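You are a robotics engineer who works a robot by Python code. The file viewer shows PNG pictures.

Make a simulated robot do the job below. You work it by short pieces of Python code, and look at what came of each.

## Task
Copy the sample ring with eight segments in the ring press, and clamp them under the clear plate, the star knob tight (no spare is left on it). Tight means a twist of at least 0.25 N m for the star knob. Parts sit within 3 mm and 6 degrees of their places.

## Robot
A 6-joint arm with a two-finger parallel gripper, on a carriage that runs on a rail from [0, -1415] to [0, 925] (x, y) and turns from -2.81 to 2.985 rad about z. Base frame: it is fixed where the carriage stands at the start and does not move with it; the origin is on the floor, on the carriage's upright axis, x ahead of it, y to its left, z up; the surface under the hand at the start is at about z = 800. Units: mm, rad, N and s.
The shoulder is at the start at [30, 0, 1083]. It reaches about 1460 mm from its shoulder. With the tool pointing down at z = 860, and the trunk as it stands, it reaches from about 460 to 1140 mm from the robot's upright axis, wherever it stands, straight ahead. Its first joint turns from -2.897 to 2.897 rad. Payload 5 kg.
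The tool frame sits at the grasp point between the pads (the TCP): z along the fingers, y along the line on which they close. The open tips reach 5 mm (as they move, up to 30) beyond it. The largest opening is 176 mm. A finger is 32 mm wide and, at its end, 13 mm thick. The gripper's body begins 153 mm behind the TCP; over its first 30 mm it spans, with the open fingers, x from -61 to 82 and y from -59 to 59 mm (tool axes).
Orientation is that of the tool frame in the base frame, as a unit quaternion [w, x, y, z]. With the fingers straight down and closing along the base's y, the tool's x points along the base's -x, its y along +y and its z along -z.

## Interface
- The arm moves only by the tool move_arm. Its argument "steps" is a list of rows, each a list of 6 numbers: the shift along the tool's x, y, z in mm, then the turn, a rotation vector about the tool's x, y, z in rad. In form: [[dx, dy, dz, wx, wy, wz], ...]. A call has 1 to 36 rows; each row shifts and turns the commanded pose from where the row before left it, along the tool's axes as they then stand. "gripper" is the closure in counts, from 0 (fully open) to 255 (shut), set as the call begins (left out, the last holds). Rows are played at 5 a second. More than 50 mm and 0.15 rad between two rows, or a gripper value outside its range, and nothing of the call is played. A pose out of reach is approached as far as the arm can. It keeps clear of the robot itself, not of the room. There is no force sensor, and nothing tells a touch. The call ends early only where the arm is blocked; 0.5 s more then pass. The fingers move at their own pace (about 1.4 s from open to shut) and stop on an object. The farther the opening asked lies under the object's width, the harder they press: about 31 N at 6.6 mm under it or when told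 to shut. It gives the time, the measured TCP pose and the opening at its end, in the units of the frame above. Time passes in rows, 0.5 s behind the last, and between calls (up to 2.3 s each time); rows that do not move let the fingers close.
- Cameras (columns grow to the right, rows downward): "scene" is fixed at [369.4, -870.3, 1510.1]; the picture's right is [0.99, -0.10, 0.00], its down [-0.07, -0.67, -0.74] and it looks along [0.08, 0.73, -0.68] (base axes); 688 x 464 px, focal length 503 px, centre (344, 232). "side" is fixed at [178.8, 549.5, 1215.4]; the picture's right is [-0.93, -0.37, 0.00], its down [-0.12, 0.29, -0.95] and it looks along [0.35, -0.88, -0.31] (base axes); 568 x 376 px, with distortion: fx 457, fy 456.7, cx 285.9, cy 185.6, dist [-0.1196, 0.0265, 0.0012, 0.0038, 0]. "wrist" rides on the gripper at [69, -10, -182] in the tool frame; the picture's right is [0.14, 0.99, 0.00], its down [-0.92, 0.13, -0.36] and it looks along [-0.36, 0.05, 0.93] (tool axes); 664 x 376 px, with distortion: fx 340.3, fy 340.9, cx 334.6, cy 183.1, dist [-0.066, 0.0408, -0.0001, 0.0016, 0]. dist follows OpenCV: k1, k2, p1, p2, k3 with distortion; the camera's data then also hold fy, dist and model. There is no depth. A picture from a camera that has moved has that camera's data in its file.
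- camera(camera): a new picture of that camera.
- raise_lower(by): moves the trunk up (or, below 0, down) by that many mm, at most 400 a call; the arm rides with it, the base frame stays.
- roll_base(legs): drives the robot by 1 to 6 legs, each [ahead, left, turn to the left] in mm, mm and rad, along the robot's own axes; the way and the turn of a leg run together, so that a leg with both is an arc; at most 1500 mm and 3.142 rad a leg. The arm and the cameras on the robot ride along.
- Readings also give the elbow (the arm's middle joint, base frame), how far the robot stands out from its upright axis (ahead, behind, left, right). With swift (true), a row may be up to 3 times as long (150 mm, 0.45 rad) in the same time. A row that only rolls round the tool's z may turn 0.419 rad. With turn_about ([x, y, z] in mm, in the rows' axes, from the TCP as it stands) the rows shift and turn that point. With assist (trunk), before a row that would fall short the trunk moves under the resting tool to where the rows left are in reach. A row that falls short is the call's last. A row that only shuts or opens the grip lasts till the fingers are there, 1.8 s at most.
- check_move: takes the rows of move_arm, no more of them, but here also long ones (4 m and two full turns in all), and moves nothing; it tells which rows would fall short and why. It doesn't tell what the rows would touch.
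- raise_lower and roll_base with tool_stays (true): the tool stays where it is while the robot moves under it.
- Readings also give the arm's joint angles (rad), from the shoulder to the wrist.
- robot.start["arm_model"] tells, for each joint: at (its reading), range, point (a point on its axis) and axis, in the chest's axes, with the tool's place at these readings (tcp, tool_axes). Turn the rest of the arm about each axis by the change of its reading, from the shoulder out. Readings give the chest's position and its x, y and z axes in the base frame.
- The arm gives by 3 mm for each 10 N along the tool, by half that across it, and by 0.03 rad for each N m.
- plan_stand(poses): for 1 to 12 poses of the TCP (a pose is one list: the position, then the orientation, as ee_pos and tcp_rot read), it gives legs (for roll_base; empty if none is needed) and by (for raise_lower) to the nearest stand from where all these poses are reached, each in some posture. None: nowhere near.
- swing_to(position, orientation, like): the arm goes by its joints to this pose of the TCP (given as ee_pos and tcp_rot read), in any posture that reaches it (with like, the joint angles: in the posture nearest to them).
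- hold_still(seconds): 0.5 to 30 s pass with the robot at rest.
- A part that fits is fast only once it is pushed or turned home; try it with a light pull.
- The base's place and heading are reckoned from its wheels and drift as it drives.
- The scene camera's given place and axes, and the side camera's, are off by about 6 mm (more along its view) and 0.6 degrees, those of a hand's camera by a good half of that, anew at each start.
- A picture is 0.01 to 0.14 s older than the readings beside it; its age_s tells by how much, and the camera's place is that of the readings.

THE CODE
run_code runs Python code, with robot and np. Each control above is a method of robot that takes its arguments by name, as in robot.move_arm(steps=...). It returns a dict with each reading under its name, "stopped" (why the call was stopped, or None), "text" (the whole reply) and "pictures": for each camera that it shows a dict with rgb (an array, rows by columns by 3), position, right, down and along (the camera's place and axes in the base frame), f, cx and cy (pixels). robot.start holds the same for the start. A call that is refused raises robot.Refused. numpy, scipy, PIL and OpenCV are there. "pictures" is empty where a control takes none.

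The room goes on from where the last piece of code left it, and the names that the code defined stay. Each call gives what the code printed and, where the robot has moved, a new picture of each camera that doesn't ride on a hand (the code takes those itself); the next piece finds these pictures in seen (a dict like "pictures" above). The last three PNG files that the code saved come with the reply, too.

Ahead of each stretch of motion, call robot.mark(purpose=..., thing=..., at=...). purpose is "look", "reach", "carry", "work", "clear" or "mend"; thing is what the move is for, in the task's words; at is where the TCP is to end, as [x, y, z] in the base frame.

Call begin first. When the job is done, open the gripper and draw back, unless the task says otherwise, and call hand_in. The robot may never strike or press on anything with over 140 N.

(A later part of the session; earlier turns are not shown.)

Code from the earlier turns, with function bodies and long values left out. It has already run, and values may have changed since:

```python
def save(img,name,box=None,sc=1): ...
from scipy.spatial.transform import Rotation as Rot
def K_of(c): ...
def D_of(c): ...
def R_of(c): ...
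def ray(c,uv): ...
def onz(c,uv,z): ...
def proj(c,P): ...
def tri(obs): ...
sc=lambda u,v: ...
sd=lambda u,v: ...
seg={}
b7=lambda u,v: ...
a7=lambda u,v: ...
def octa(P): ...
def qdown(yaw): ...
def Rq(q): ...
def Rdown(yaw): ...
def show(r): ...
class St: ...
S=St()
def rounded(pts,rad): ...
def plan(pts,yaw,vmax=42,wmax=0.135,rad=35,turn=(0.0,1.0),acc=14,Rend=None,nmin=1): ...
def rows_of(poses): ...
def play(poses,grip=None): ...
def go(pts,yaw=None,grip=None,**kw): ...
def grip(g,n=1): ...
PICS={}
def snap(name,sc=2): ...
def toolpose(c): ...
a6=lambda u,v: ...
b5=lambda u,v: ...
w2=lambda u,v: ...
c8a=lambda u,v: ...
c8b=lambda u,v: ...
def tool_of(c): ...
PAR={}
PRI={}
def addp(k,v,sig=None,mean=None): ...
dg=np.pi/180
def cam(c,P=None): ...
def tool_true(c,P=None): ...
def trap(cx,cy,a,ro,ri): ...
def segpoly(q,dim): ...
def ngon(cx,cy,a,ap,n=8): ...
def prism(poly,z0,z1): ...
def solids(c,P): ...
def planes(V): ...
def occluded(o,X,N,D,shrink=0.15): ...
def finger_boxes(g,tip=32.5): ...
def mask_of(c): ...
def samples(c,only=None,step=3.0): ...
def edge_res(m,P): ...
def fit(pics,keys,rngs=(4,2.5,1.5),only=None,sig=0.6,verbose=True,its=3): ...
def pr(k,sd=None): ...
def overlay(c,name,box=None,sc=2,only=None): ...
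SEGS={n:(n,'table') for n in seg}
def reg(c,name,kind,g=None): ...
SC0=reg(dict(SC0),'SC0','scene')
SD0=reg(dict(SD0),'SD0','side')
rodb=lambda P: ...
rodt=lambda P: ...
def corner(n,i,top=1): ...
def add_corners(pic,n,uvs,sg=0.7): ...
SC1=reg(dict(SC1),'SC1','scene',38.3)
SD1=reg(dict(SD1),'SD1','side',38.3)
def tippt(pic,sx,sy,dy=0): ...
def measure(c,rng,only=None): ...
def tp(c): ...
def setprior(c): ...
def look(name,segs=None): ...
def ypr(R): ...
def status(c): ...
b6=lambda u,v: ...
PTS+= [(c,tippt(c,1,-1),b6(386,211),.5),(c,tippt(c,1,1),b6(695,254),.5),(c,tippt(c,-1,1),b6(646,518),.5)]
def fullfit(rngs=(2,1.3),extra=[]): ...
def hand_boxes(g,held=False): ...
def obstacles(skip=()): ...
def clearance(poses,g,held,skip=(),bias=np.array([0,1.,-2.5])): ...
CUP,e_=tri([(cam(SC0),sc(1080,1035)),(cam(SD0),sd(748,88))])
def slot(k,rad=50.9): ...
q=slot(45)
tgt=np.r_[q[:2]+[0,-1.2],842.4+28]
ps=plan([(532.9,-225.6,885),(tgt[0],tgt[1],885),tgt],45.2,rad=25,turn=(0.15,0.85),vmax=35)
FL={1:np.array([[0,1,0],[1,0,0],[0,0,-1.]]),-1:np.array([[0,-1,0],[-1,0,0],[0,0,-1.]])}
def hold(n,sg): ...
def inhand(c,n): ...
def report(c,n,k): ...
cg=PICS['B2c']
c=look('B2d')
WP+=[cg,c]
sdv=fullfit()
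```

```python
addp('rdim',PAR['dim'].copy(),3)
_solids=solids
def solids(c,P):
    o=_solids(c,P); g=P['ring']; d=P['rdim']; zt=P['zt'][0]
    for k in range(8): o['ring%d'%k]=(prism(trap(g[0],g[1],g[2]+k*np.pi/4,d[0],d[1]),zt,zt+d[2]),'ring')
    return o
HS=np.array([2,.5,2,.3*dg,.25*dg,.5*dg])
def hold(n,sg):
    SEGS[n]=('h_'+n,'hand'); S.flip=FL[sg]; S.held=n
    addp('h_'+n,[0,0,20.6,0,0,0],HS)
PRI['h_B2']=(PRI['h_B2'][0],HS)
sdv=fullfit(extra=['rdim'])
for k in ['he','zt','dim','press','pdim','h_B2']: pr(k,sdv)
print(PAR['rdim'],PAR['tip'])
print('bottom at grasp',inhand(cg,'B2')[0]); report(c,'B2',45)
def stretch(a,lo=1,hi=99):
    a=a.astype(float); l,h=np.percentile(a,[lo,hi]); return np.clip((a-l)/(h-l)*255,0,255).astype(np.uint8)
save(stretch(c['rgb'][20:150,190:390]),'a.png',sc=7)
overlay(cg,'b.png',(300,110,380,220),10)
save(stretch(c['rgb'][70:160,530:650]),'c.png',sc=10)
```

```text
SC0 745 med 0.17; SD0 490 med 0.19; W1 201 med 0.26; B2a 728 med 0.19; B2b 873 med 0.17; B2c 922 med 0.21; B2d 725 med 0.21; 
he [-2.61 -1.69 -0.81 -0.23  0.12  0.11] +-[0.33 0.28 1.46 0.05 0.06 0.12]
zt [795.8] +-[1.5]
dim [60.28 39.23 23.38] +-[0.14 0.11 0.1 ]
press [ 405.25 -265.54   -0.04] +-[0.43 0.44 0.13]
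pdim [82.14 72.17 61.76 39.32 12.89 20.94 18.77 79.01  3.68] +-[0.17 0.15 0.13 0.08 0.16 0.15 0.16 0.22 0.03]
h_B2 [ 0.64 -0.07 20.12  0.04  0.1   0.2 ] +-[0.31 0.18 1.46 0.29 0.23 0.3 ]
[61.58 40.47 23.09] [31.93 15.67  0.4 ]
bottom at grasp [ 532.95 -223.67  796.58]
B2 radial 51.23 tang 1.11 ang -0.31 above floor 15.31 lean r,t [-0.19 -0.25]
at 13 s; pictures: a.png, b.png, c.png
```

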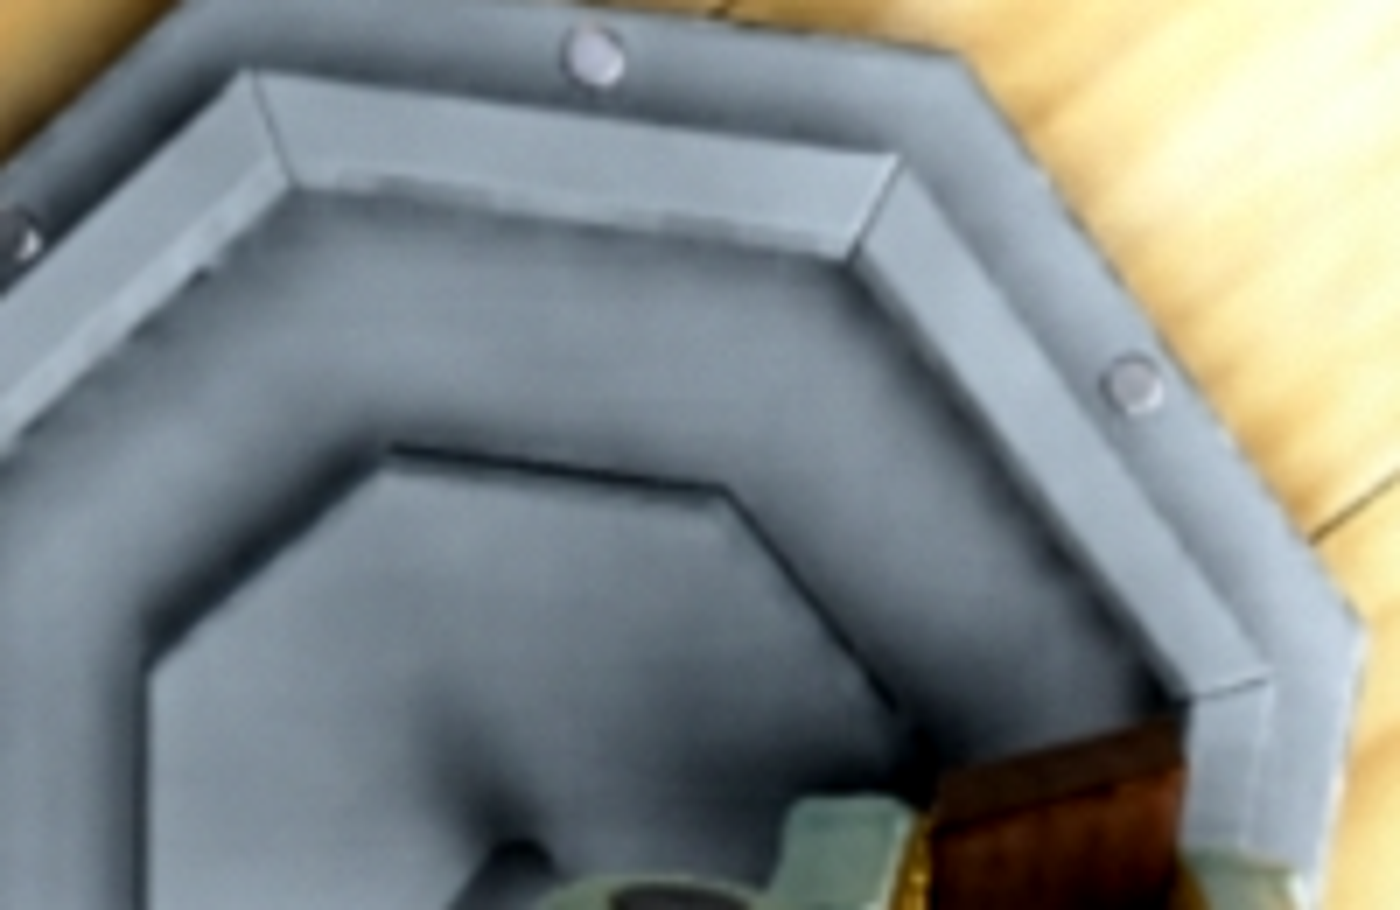

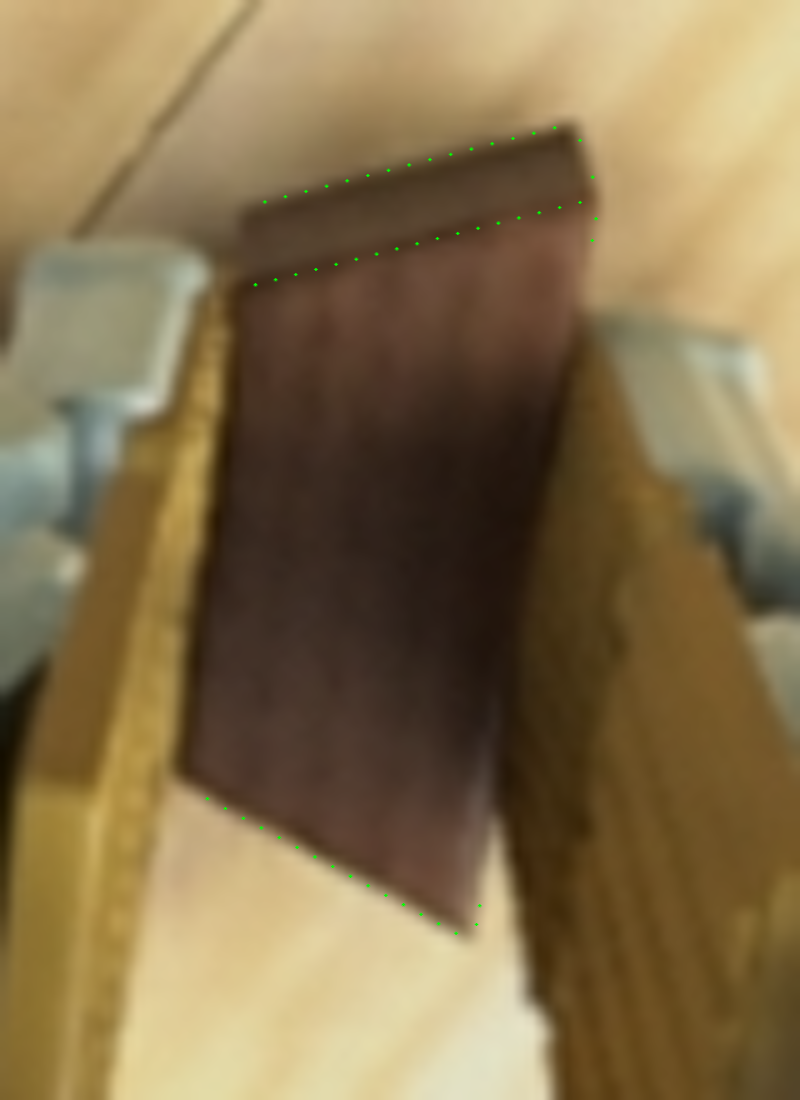

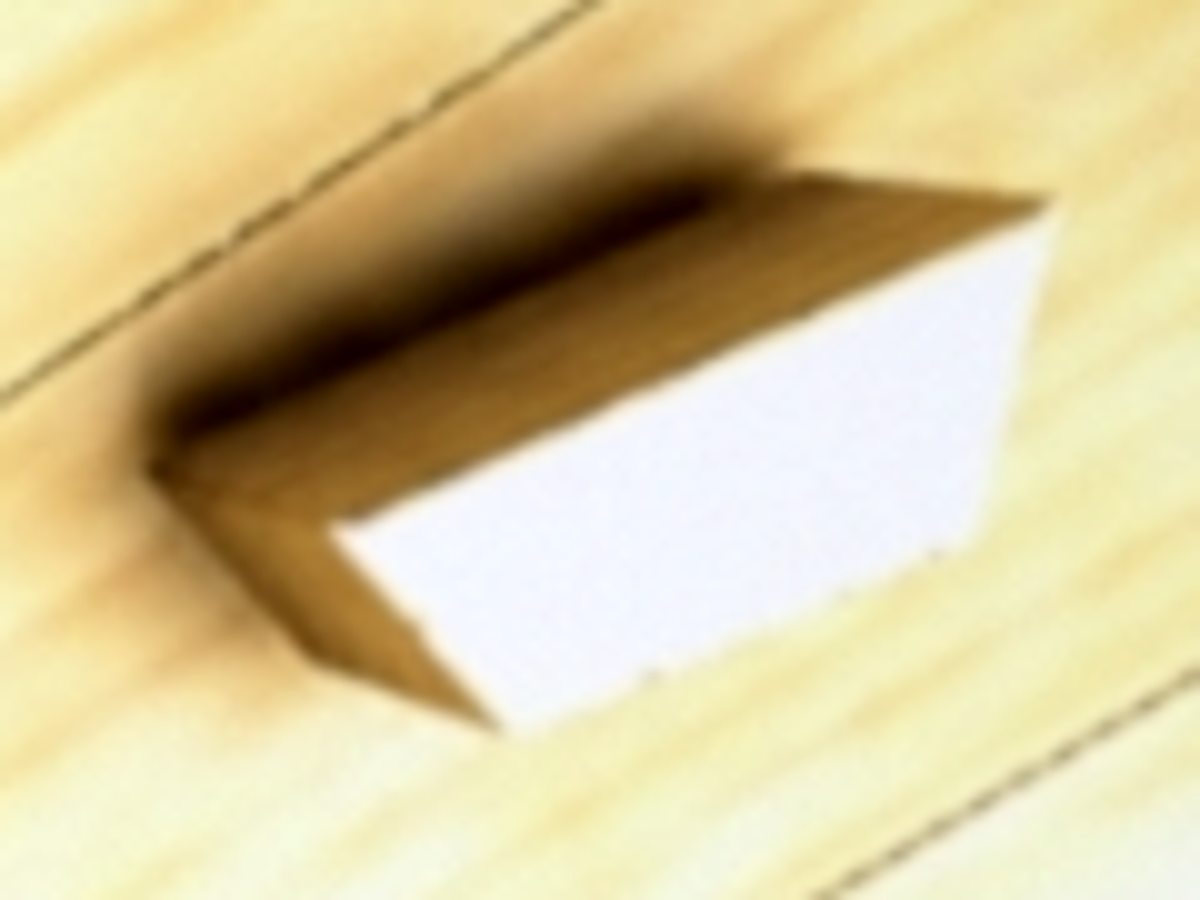

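```python
RAD=50.6
def corr(c,n,k,rad=None,tang=0):
    b,Q=inhand(c,n); q=slot(k,rad or RAD); t=np.array([-np.sin(q[2]),np.cos(q[2])])
    da=(np.degrees(q[2]-np.arctan2(Q[1,0],Q[0,0]))+180)%360-180
    return q[:2]+tang*t-b[:2],da
d,da=corr(c,'B2',45); z0=tool_true(cg)[0][2]; dz=z0+PAR['pdim'][4]-tool_true(c)[0][2]; print(d,da,dz)
p0=S.p.copy()
r=go([p0+[*d,-4],p0+[*d,dz-0.4]],np.degrees(S.yaw)+da,vmax=5,rad=2,turn=(0,.4))
c=look('B2e'); c['flip']=S.flip
fit([c],['e_B2e'],rngs=(3,2,1.3)); status(c); report(c,'B2',45)
overlay(c,'a.png',(130,20,450,300),4); save(c['rgb'],'b.png',(290,100,400,240),8)
```

```text
[ 0.34 -1.23] 0.3090907933473943 -14.534586918460832
cmd [ 441.03 -232.24  855.47] 45.51 rows 4 | t 14.4 pos [441.7, -229.4, 853.5] yaw 45.33 tilt [0.24 0.27] grip 21.5 j [0.859, 0.585, 0.0, 2.147, 0.014, 0.414, -0.087] stopped None
B2e 745 med 0.26; 
B2e true [ 440.93 -229.77  853.07] yaw 45.29 tilt [0.17 0.29] | minus cmd [-0.09  2.46 -2.39] -0.22 [0.17 0.29]
B2 radial 50.68 tang 0.83 ang 0.13 above floor 0.88 lean r,t [-0.28 -0.18]
at 14 s; pictures: scene, side, a.png, b.png
```

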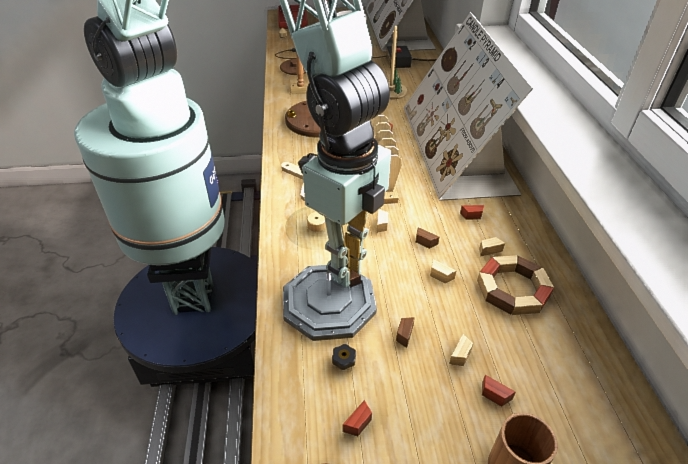

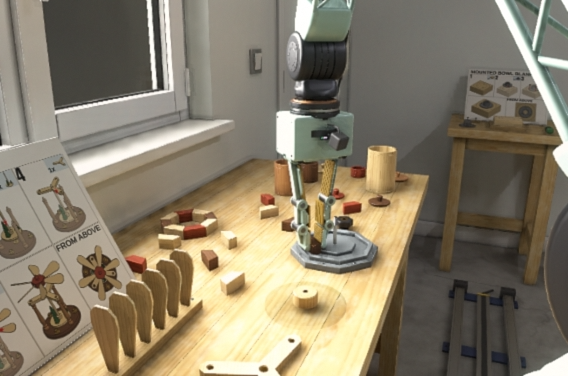

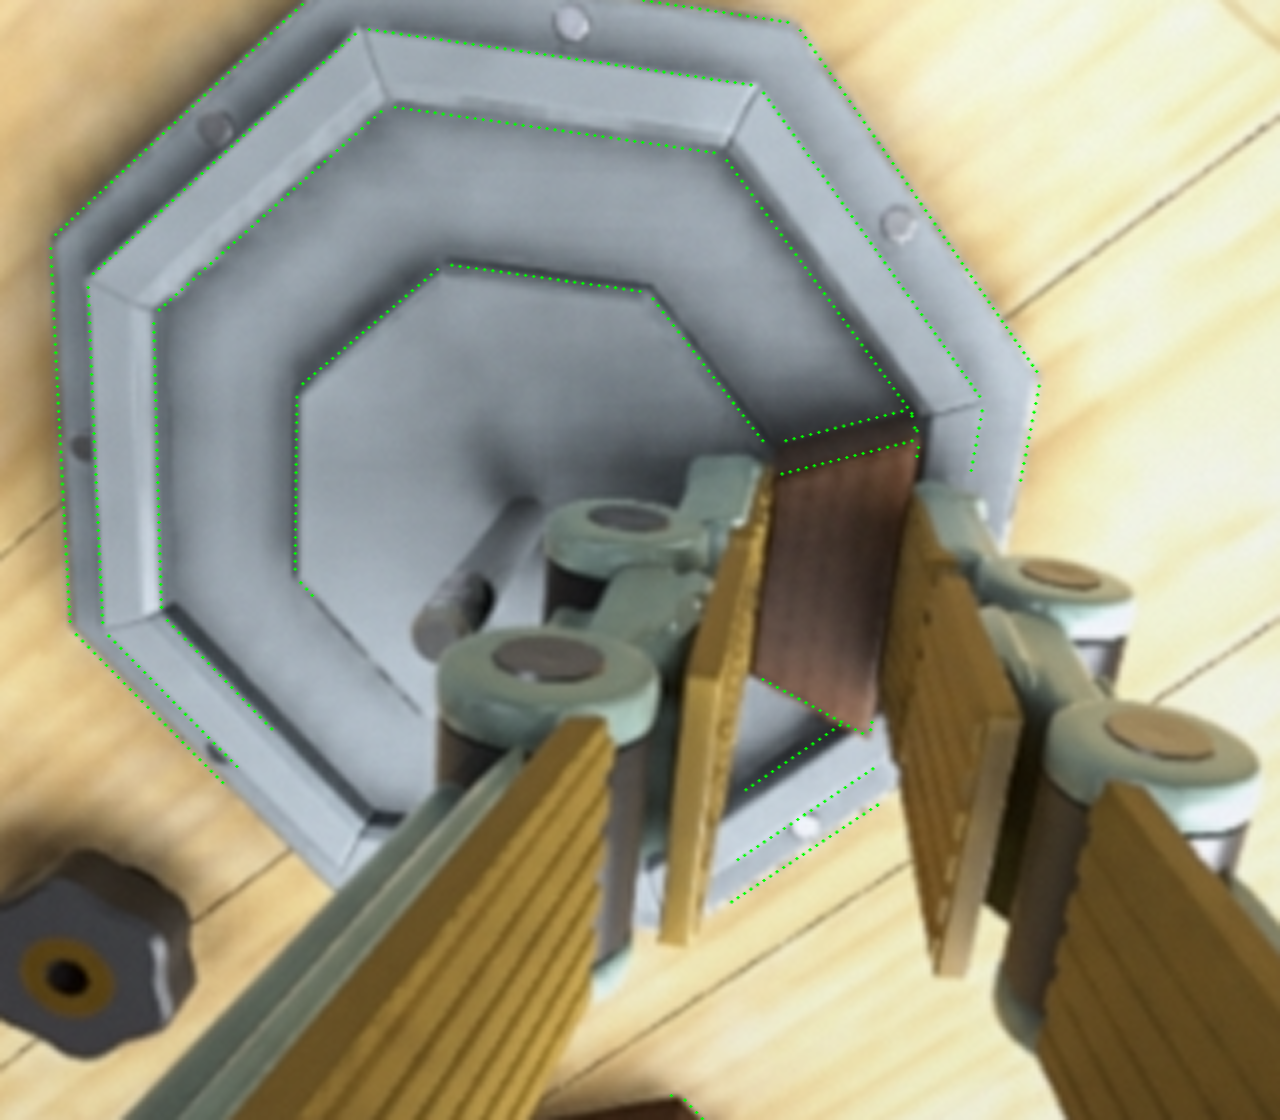

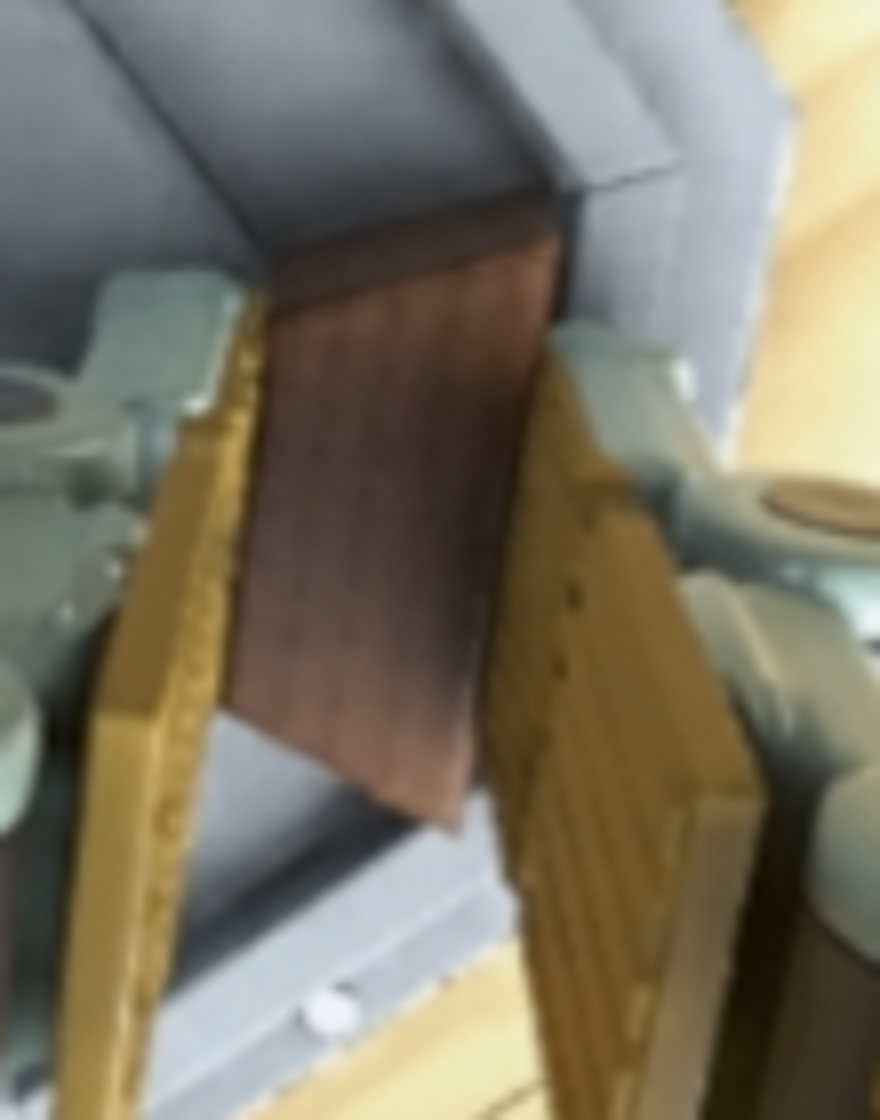

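```python
BIAS=np.array([0.3,1.8,-2.6]); OPEN=215
def release(n,k,name):
    robot.mark(purpose='clear',thing=WORD[n[0]]+' segment',at=list(map(float,S.p+BIAS+[0,0,30])))
    grip(OPEN)
    addp('p_'+n,slot(k,RAD),[2,2,3*dg]); SEGS[n]=('p_'+n,'press')
    c=look(name); fit([c],['e_'+name,'p_'+n],rngs=(2.5,1.5,1.2)); WP.append(c); placed(n,k); return c
WORD=dict(B='brown',L='light',R='red'); SLOT={}
def placed(n=None,k=None):
    if n: SLOT[n]=k
    q=PAR['press']
    for n,k in SLOT.items():
        v=PAR['p_'+n]; a=q[2]+np.radians(k); d=v[:2]-q[:2]
        print('  ',n,k,'radial %.2f tang %.2f ang %.2f'%(d@[np.cos(a),np.sin(a)],d@[-np.sin(a),np.cos(a)],(np.degrees(v[2]-a)+180)%360-180))
def near(yaw,ref): return (yaw-ref+180)%360-180+ref
c=release('B2',45,'B2f')
overlay(c,'b.png',(290,100,400,240),8)
q=PAR['L4']; hov=np.array([q[0],q[1],863])-BIAS; p0=S.p.copy()
ps=plan([p0+[1,1,42],p0+[45,5,50],hov+[0,0,35],hov],np.degrees(q[2])+0.2,rad=25,turn=(0.17,0.9))
print(clearance(ps,27.5,False,bias=BIAS),len(ps),robot.check_move(steps=rows_of(ps))['text'])
```

```text
cmd [ 441.03 -232.24  855.47] 45.51 rows 1 | t 15.2 pos [441.7, -229.4, 853.4] yaw 45.33 tilt [0.13 0.32] grip 27.6 j [0.857, 0.585, 0.0, 2.147, 0.01, 0.412, -0.086] stopped None
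B2f 758 med 0.25; 
   B2 45 radial 50.55 tang 0.07 ang 0.13
{'rod': 2.5, 'rim': 5.7, 'B2': 2.9, 'L4': 12.6} 18 every row is in reach
at 15 s; pictures: scene, side, b.png
```

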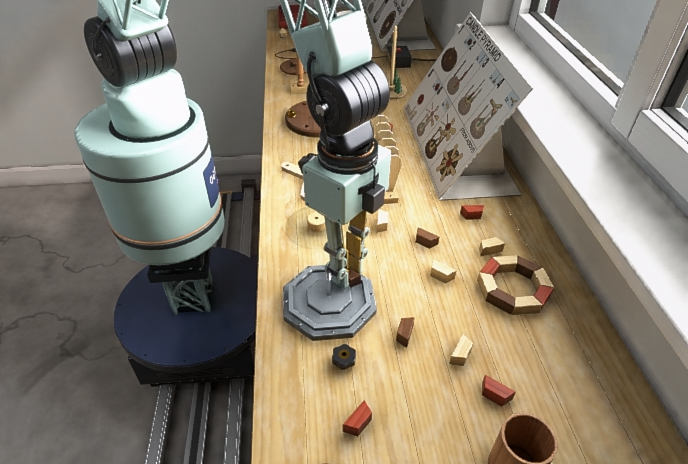

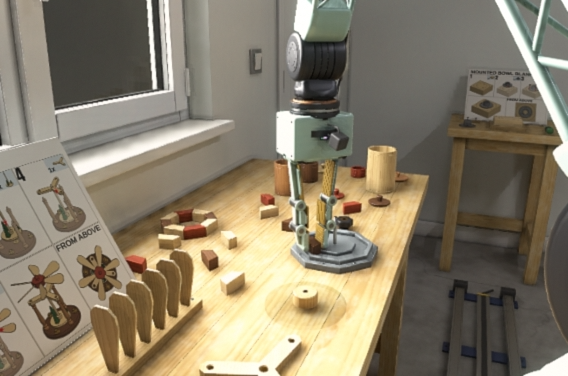

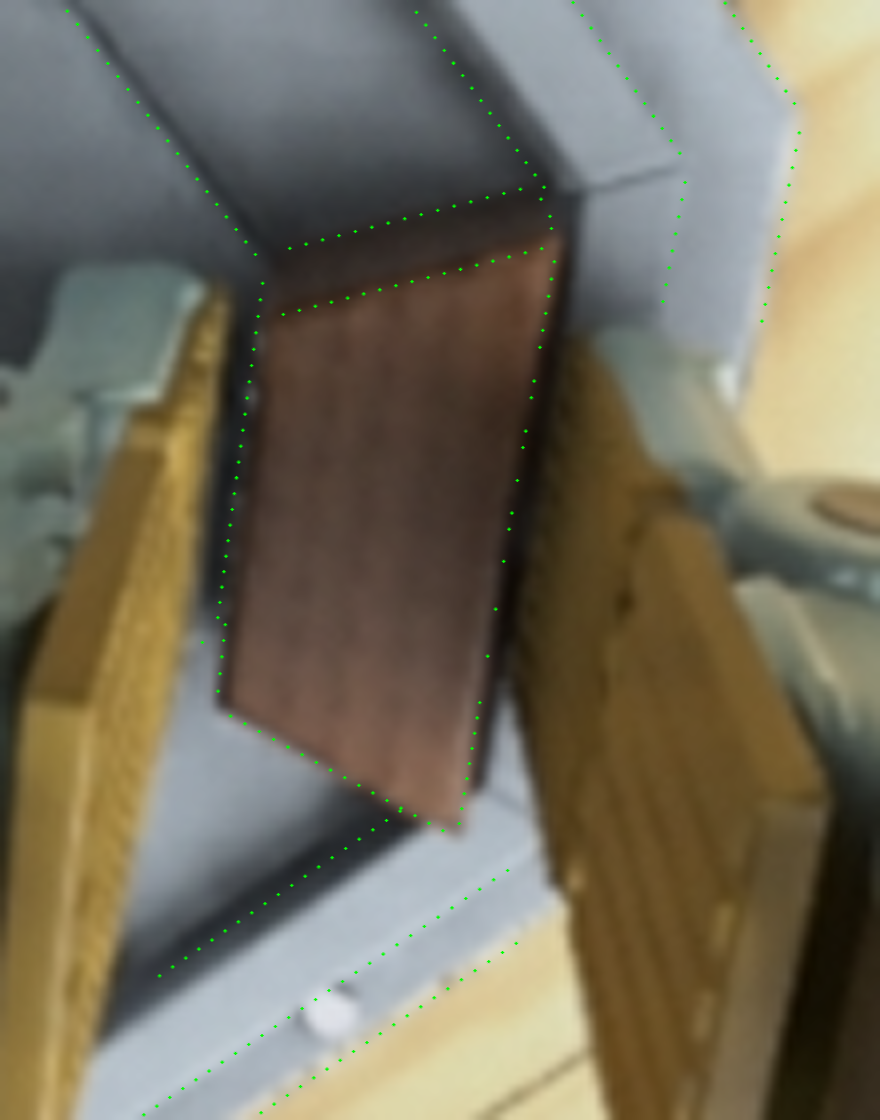

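```python
robot.mark(purpose='reach',thing='light segment',at=[float(q[0]),float(q[1]),840])
r=play(ps)
c=look('L4a'); fit([c],['e_L4a'],rngs=(4,2.5)); WP.append(c)
sdv=fullfit(extra=['rdim'])
for k in ['he','zt','dim','press','pdim','L4']: pr(k,sdv)
print(PAR['tip']); status(c); placed()
overlay(c,'a.png');
```

```text
cmd [ 612.89 -402.73  865.6 ] 142.17 rows 18 | t 19.3 pos [612.0, -400.3, 865.1] yaw 142.10 tilt [-0.25  0.26] grip 27.6 j [0.838, 0.812, 0.0, 1.541, 0.002, 0.796, -1.742] stopped None
L4a 703 med 0.28; 
SC0 746 med 0.18; SD0 489 med 0.18; W1 201 med 0.27; B2a 728 med 0.20; B2b 872 med 0.19; B2c 919 med 0.23; B2d 737 med 0.22; B2f 765 med 0.25; L4a 679 med 0.19; 
he [-2.55 -1.65 -0.67 -0.21  0.1   0.03] +-[0.3  0.24 1.47 0.04 0.05 0.1 ]
zt [796.17] +-[1.49]
dim [60.2  39.26 23.46] +-[0.11 0.09 0.07]
press [ 405.57 -265.37    0.08] +-[0.34 0.33 0.1 ]
pdim [81.99 71.99 61.78 39.21 13.15 21.24 19.08 79.21  3.67] +-[0.13 0.11 0.1  0.07 0.1  0.1  0.11 0.18 0.03]
L4 [ 613.5  -400.28  142.43] +-[0.43 0.41 0.33]
[31.94 15.67  0.42]
L4a true [ 611.78 -400.84  864.76] yaw 141.97 tilt [-0.08  0.35] | minus cmd [-1.11  1.9  -0.84] -0.20 [-0.08  0.35]
   B2 45 radial 50.52 tang 0.18 ang 0.25
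at 19 s; pictures: scene, side, a.png
```

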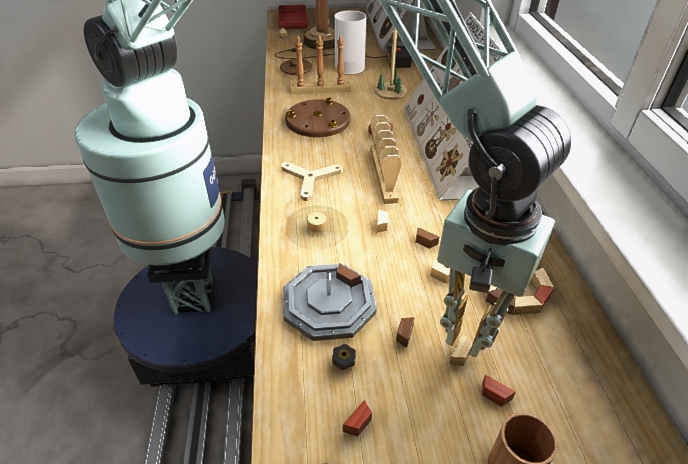

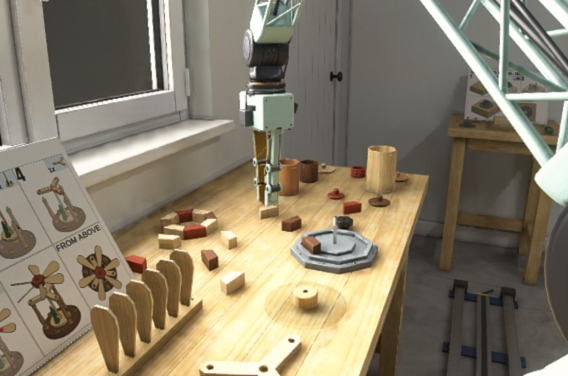

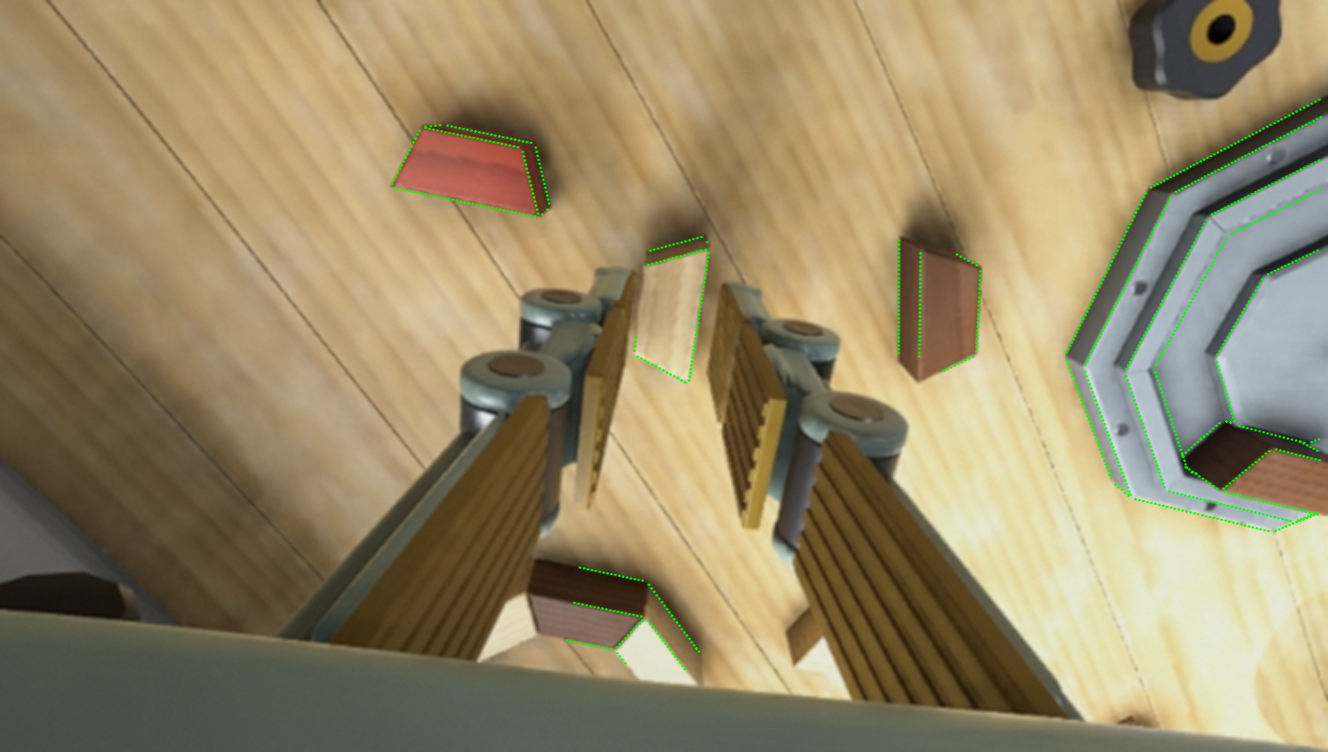

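```python
ZG=840.1; GR={}
def pick(n,c,sg):
    p,R=tool_true(c); q=PAR[n]; y=ypr(R)[0]; want=near(np.degrees(q[2])+(0 if sg>0 else 180),y)
    d=np.r_[q[:2]-p[:2],ZG-p[2]]; p0=S.p.copy(); print('pick corr',d,'%.2f'%(want-y))
    go([p0+[d[0],d[1],-7],p0+d],np.degrees(S.yaw)+want-y,vmax=12,rad=3,turn=(0,.4))
    grip(238); hold(n,sg); g=look(n+'c'); g['flip']=S.flip
    fit([g],['e_'+g['name'],'h_'+n],rngs=(3,2,1.3)); status(g); pr('h_'+n); GR[n]=g; WP.append(g); return g
def carry_plan(n,k,yaw,via,lift=52,out=4,turn=(0.12,0.88)):
    q=slot(k,RAD+out); tgt=np.r_[q[:2],ZG+13.1+28]-BIAS; p0=S.p.copy(); z=ZG+lift-BIAS[2]
    ps=plan([np.r_[p0[:2],z]]+[np.r_[v,z] for v in via]+[np.r_[tgt[:2],z],tgt],yaw,rad=30,turn=turn,vmax=40)
    print(clearance(ps,21.5,True,skip=[n],bias=BIAS),len(ps),robot.check_move(steps=rows_of(ps))['text']); return ps
def hover_look(n,k,name):
    c=look(name); c['flip']=S.flip
    fit([c],['e_'+name],rngs=(3,2)); fit([c,GR[n]],['e_'+name,'e_'+GR[n]['name'],'h_'+n]+['p_'+m for m in SLOT],rngs=(1.5,1.2))
    status(c); pr('h_'+n); report(c,n,k); placed(); return c
g=pick('L4',c,1)
ps=carry_plan('L4',90,90.1,[(480,-215)])
overlay(g,'b.png',(290,100,400,240),8);
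```

```text
pick corr [  1.72   0.56 -24.66] 0.45
cmd [ 614.61 -402.18  840.94] 142.62 rows 3 | t 20.3 pos [613.5, -400.7, 840.7] yaw 142.36 tilt [-0.05  0.36] grip 27.6 j [0.834, 0.838, 0.0, 1.548, 0.002, 0.761, -1.747] stopped None
cmd [ 614.61 -402.18  840.94] 142.62 rows 1 | t 20.8 pos [613.5, -400.8, 840.8] yaw 142.46 tilt [-0.1   0.21] grip 21.7 j [0.834, 0.838, 0.0, 1.548, 0.002, 0.759, -1.747] stopped None
L4c 582 med 0.24; 
L4c true [ 614.06 -400.43  839.75] yaw 142.43 tilt [0.02 0.22] | minus cmd [-0.55  1.75 -1.19] -0.19 [0.02 0.22]
h_L4 [ 0.08  0.03 20.66 -0.01 -0.    0.  ] 
{'rod': 12.2, 'B2': 5.4} 12 every row is in reach
at 21 s; pictures: scene, side, b.png
```

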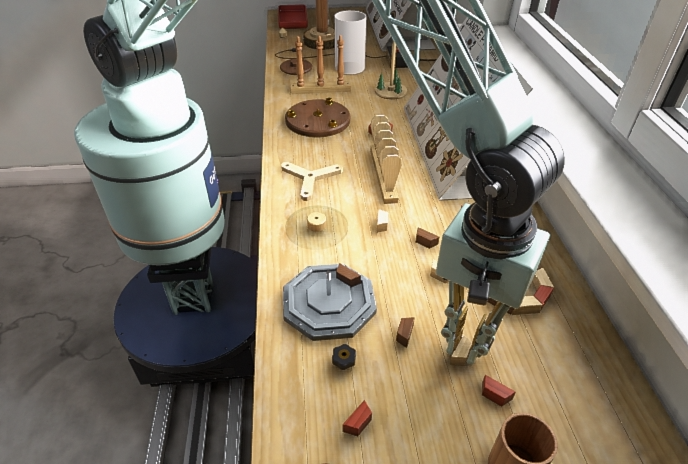

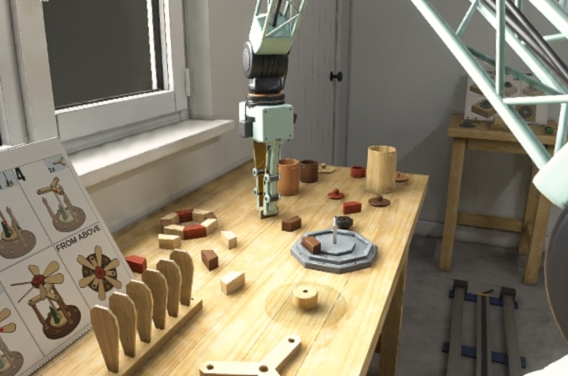

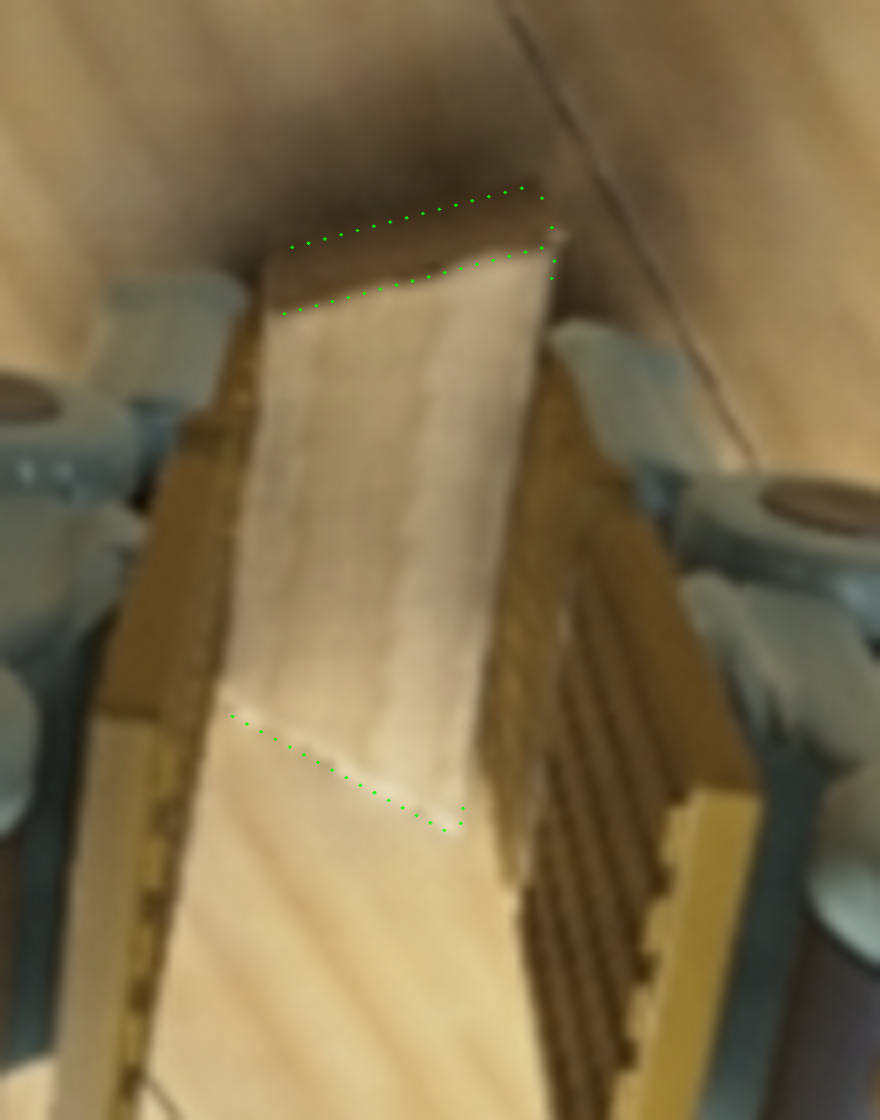

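```python
robot.mark(purpose='carry',thing='light segment',at=[*map(float,slot(90)[:2]),853])
r=play(ps)
c=hover_look('L4',90,'L4d'); WP.append(c)
overlay(c,'a.png',(130,20,450,300),4);
```

```text
cmd [ 405.2  -212.57  883.8 ] 90.10 rows 12 | t 23.7 pos [404.4, -210.3, 882.6] yaw 89.54 tilt [0.   0.11] grip 21.7 j [0.88, 0.51, 0.0, 2.218, 0.002, 0.417, -0.873] stopped None
L4d 509 med 0.34; 
L4d 488 med 0.29; L4c 583 med 0.24; 
L4d true [ 404.58 -209.89  882.93] yaw 89.62 tilt [-0.12  0.23] | minus cmd [-0.62  2.69 -0.87] -0.48 [-0.12  0.23]
h_L4 [ 0.56  0.04 19.93  0.03  0.09 -0.14] 
L4 radial 55.70 tang 1.61 ang -0.32 above floor 30.22 lean r,t [-0.2  -0.21]
   B2 45 radial 51.01 tang 1.12 ang -0.69
at 24 s; pictures: scene, side, a.png
```

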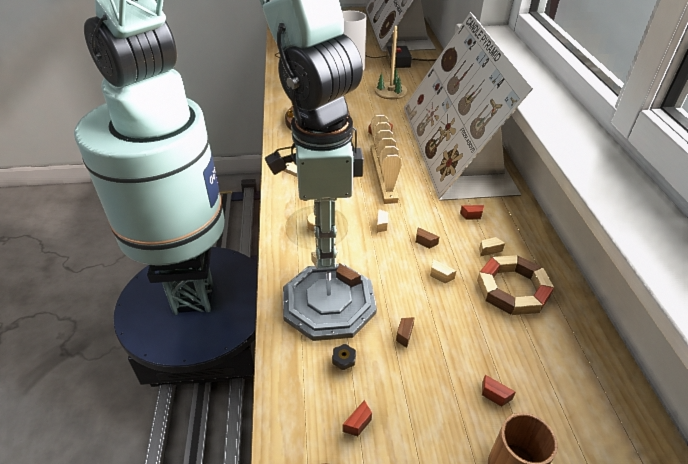

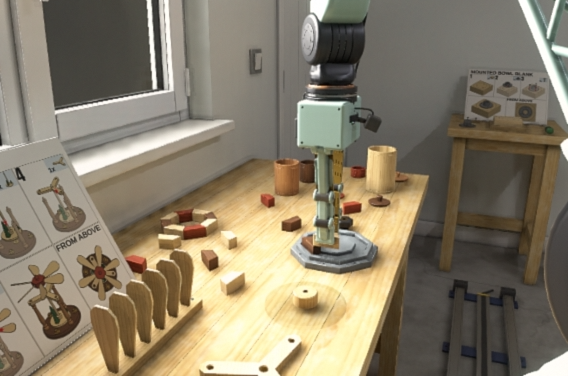

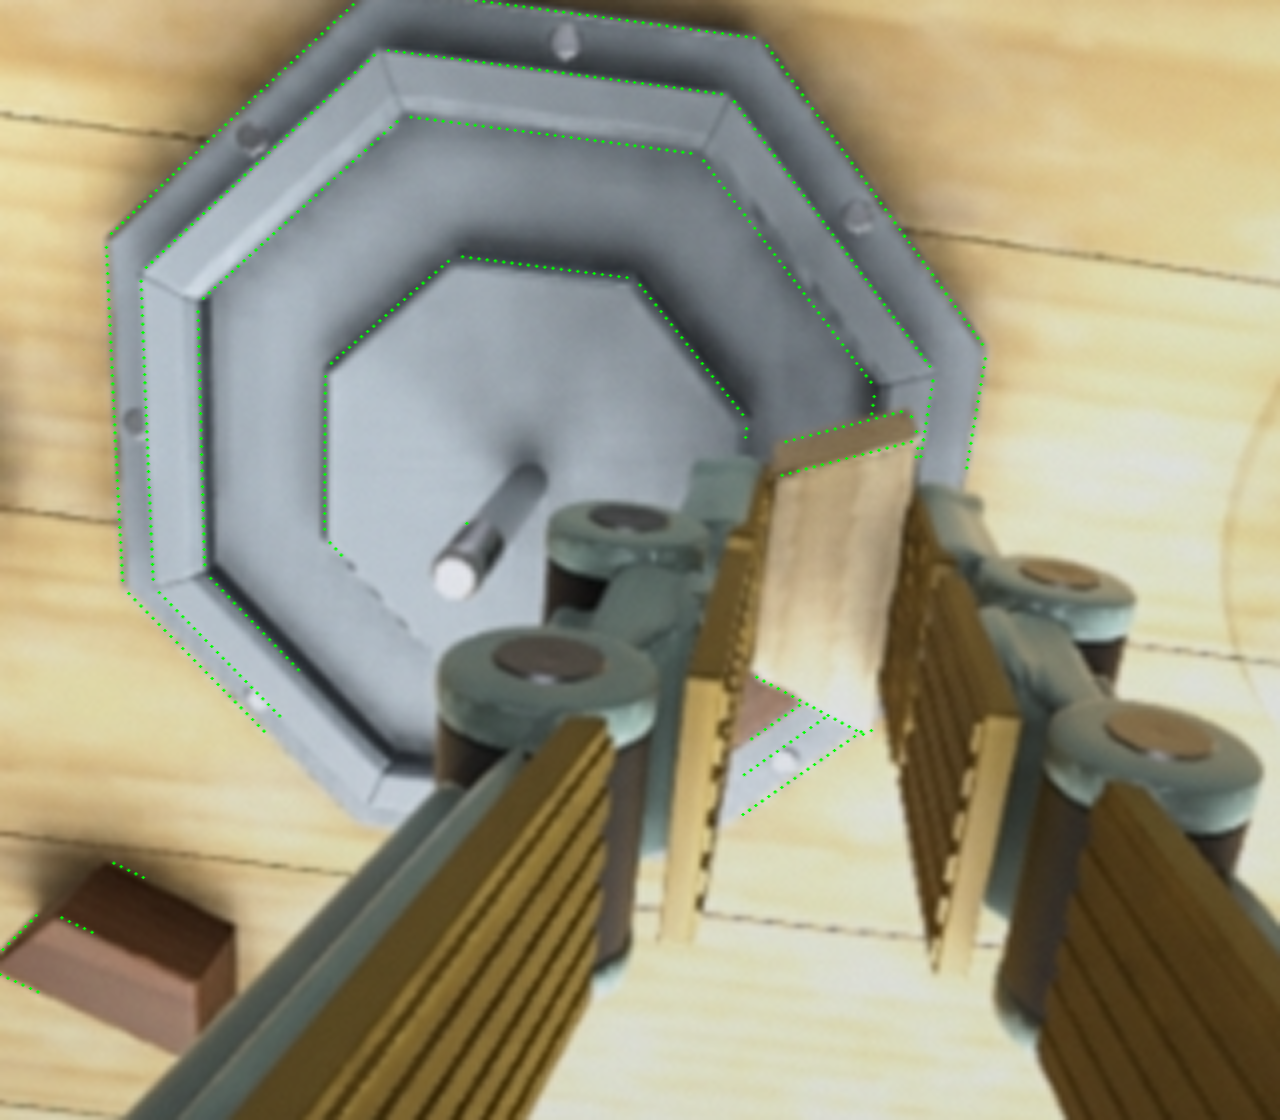

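```python
def tie(n):
    g=GR[n]; p,R=tool_true(g); hz=p[2]-PAR['zt'][0]-PAR['dim'][2]
    PRI['h_'+n]=(np.array([0,0,hz,0,0,0]),np.array([2,.3,.2,.3*dg,.25*dg,.4*dg]))
GR['B2']=PICS['B2c']
for n in GR: tie(n)
sdv=fullfit(extra=['rdim'])
for k in ['he','zt','dim','press','pdim','h_B2','h_L4']: pr(k,sdv)
status(c); report(c,'L4',90); placed()
def lower(c,n,k,tang=0.3,rad=None,hend=-0.6):
    rad=rad or RAD
    b,Q=inhand(c,n); h=b[2]-PAR['zt'][0]-PAR['pdim'][4]; p0=S.p.copy(); pts=[]
    for dr,hh in [(3.6,h-4),(3,13.5),(0.2,8.5),(0,hend)]:
        d,da=corr(c,n,k,rad+dr,tang); pts.append(p0+[*d,hh-h])
    return go(pts,np.degrees(S.yaw)+da,vmax=6,rad=1.5,turn=(0,.3))
def seat_look(n,k,name):
    c=look(name); c['flip']=S.flip
    fit([c],['e_'+name],rngs=(3,2,1.3)); status(c); report(c,n,k)
    overlay(c,'a.png',(130,20,450,300),4); return c
r=lower(c,'L4',90)
c=seat_look('L4',90,'L4e')
```

```text
SC0 746 med 0.18; SD0 488 med 0.19; W1 202 med 0.27; B2a 726 med 0.21; B2b 875 med 0.19; B2c 925 med 0.22; B2d 743 med 0.22; B2f 779 med 0.26; L4a 682 med 0.18; L4c 587 med 0.19; L4d 501 med 0.33; 
he [-2.62 -1.72  0.05 -0.23  0.1   0.03] +-[0.28 0.22 0.66 0.04 0.04 0.08]
zt [795.53] +-[0.65]
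dim [60.15 39.25 23.52] +-[0.1  0.09 0.07]
press [ 405.76 -265.31    0.1 ] +-[0.3  0.28 0.09]
pdim [81.92 71.89 61.88 39.12 13.14 21.32 19.16 79.27  3.66] +-[0.11 0.1  0.09 0.06 0.08 0.08 0.09 0.17 0.03]
h_B2 [ 0.63  0.03 20.81  0.04  0.11  0.14] +-[0.27 0.16 0.2  0.29 0.23 0.32]
h_L4 [ 0.69  0.04 20.09  0.04  0.1  -0.12] +-[0.26 0.15 0.2  0.29 0.23 0.27]
L4d true [ 404.83 -209.99  882.76] yaw 89.60 tilt [-0.11  0.22] | minus cmd [-0.37  2.58 -1.04] -0.50 [-0.11  0.22]
L4 radial 55.52 tang 1.65 ang -0.38 above floor 30.48 lean r,t [-0.19 -0.21]
   B2 45 radial 50.59 tang 0.34 ang 0.13
cmd [ 406.56 -217.49  852.72] 90.48 rows 6 | t 25.1 pos [407.0, -214.8, 853.4] yaw 90.11 tilt [-0.    0.23] grip 21.7 j [0.883, 0.559, 0.0, 2.22, 0.009, 0.367, -0.89] stopped None
L4e 572 med 0.34; 
L4e true [ 407.19 -214.66  853.97] yaw 90.07 tilt [-0.07  0.25] | minus cmd [0.63 2.83 1.24] -0.41 [-0.07  0.25]
L4 radial 50.86 tang -0.74 ang 0.09 above floor 1.68 lean r,t [-0.21 -0.17]
at 25 s; pictures: scene, side, a.png
```

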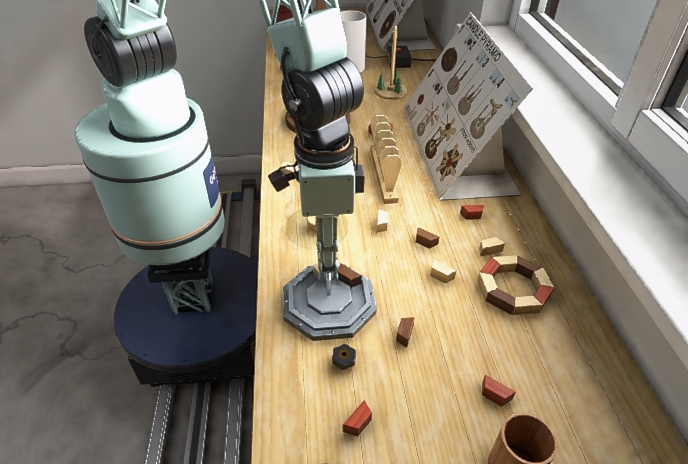

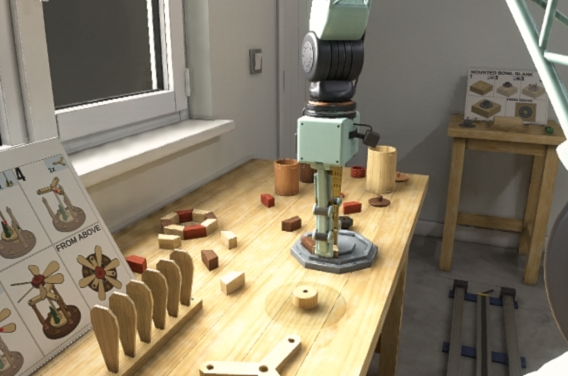

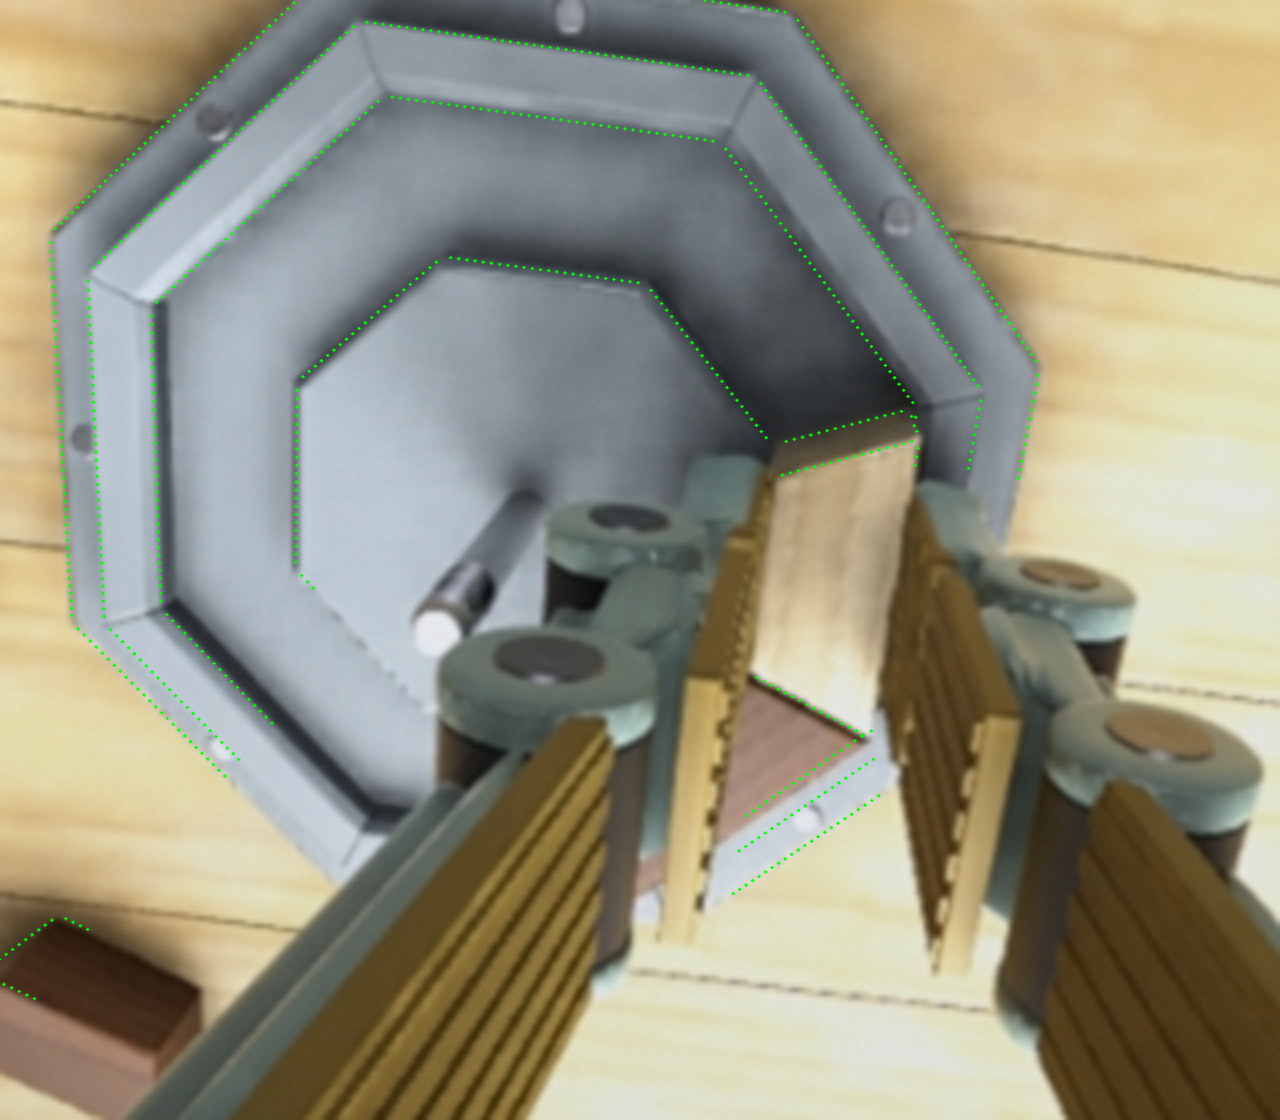

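```python
c=release('L4',90,'L4f')
sdv=fullfit(extra=['rdim']); placed(); status(c)
for k in ['zt','dim','pdim']: pr(k,sdv)
overlay(c,'b.png',(290,100,400,260),7)
q=PAR['R3']; hov=np.array([q[0],q[1],863])-BIAS; p0=S.p.copy()
ps=plan([p0+[0,1.5,45],p0+[0,5,90],np.r_[hov[:2]+[0,30],925],hov+[0,0,35],hov],np.degrees(q[2])+0.3,rad=25,turn=(0.3,0.9))
print(clearance(ps,27.5,False,bias=BIAS),len(ps),robot.check_move(steps=rows_of(ps))['text'])
```

```text
cmd [ 406.56 -217.49  852.72] 90.48 rows 1 | t 26.1 pos [406.0, -215.2, 851.2] yaw 90.11 tilt [-0.    0.11] grip 27.6 j [0.883, 0.562, 0.0, 2.222, 0.002, 0.36, -0.883] stopped None
L4f 595 med 0.34; 
   B2 45 radial 50.59 tang 0.34 ang 0.13
   L4 90 radial 50.49 tang -1.31 ang 0.58
SC0 746 med 0.19; SD0 486 med 0.19; W1 202 med 0.27; B2a 725 med 0.23; B2b 875 med 0.19; B2c 925 med 0.23; B2d 743 med 0.23; B2f 779 med 0.26; L4a 684 med 0.18; L4c 585 med 0.20; L4d 500 med 0.35; L4f 583 med 0.37; 
   B2 45 radial 50.57 tang 0.11 ang 0.17
   L4 90 radial 50.27 tang -1.40 ang 1.35
L4f true [ 406.72 -215.09  851.17] yaw 90.15 tilt [-0.03  0.04] | minus cmd [ 0.16  2.4  -1.56] -0.33 [-0.03  0.04]
zt [795.41] +-[0.65]
dim [60.15 39.26 23.58] +-[0.1  0.08 0.07]
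pdim [81.94 71.9  62.08 39.12 13.18 21.31 19.13 79.29  3.67] +-[0.11 0.1  0.09 0.06 0.08 0.08 0.09 0.17 0.03]
{'rod': 1.9, 'rim': 3.0, 'B2': 2.2, 'L4': 2.5, 'R3': 13.0} 13 every row is in reach
at 26 s; pictures: scene, side, b.png
```

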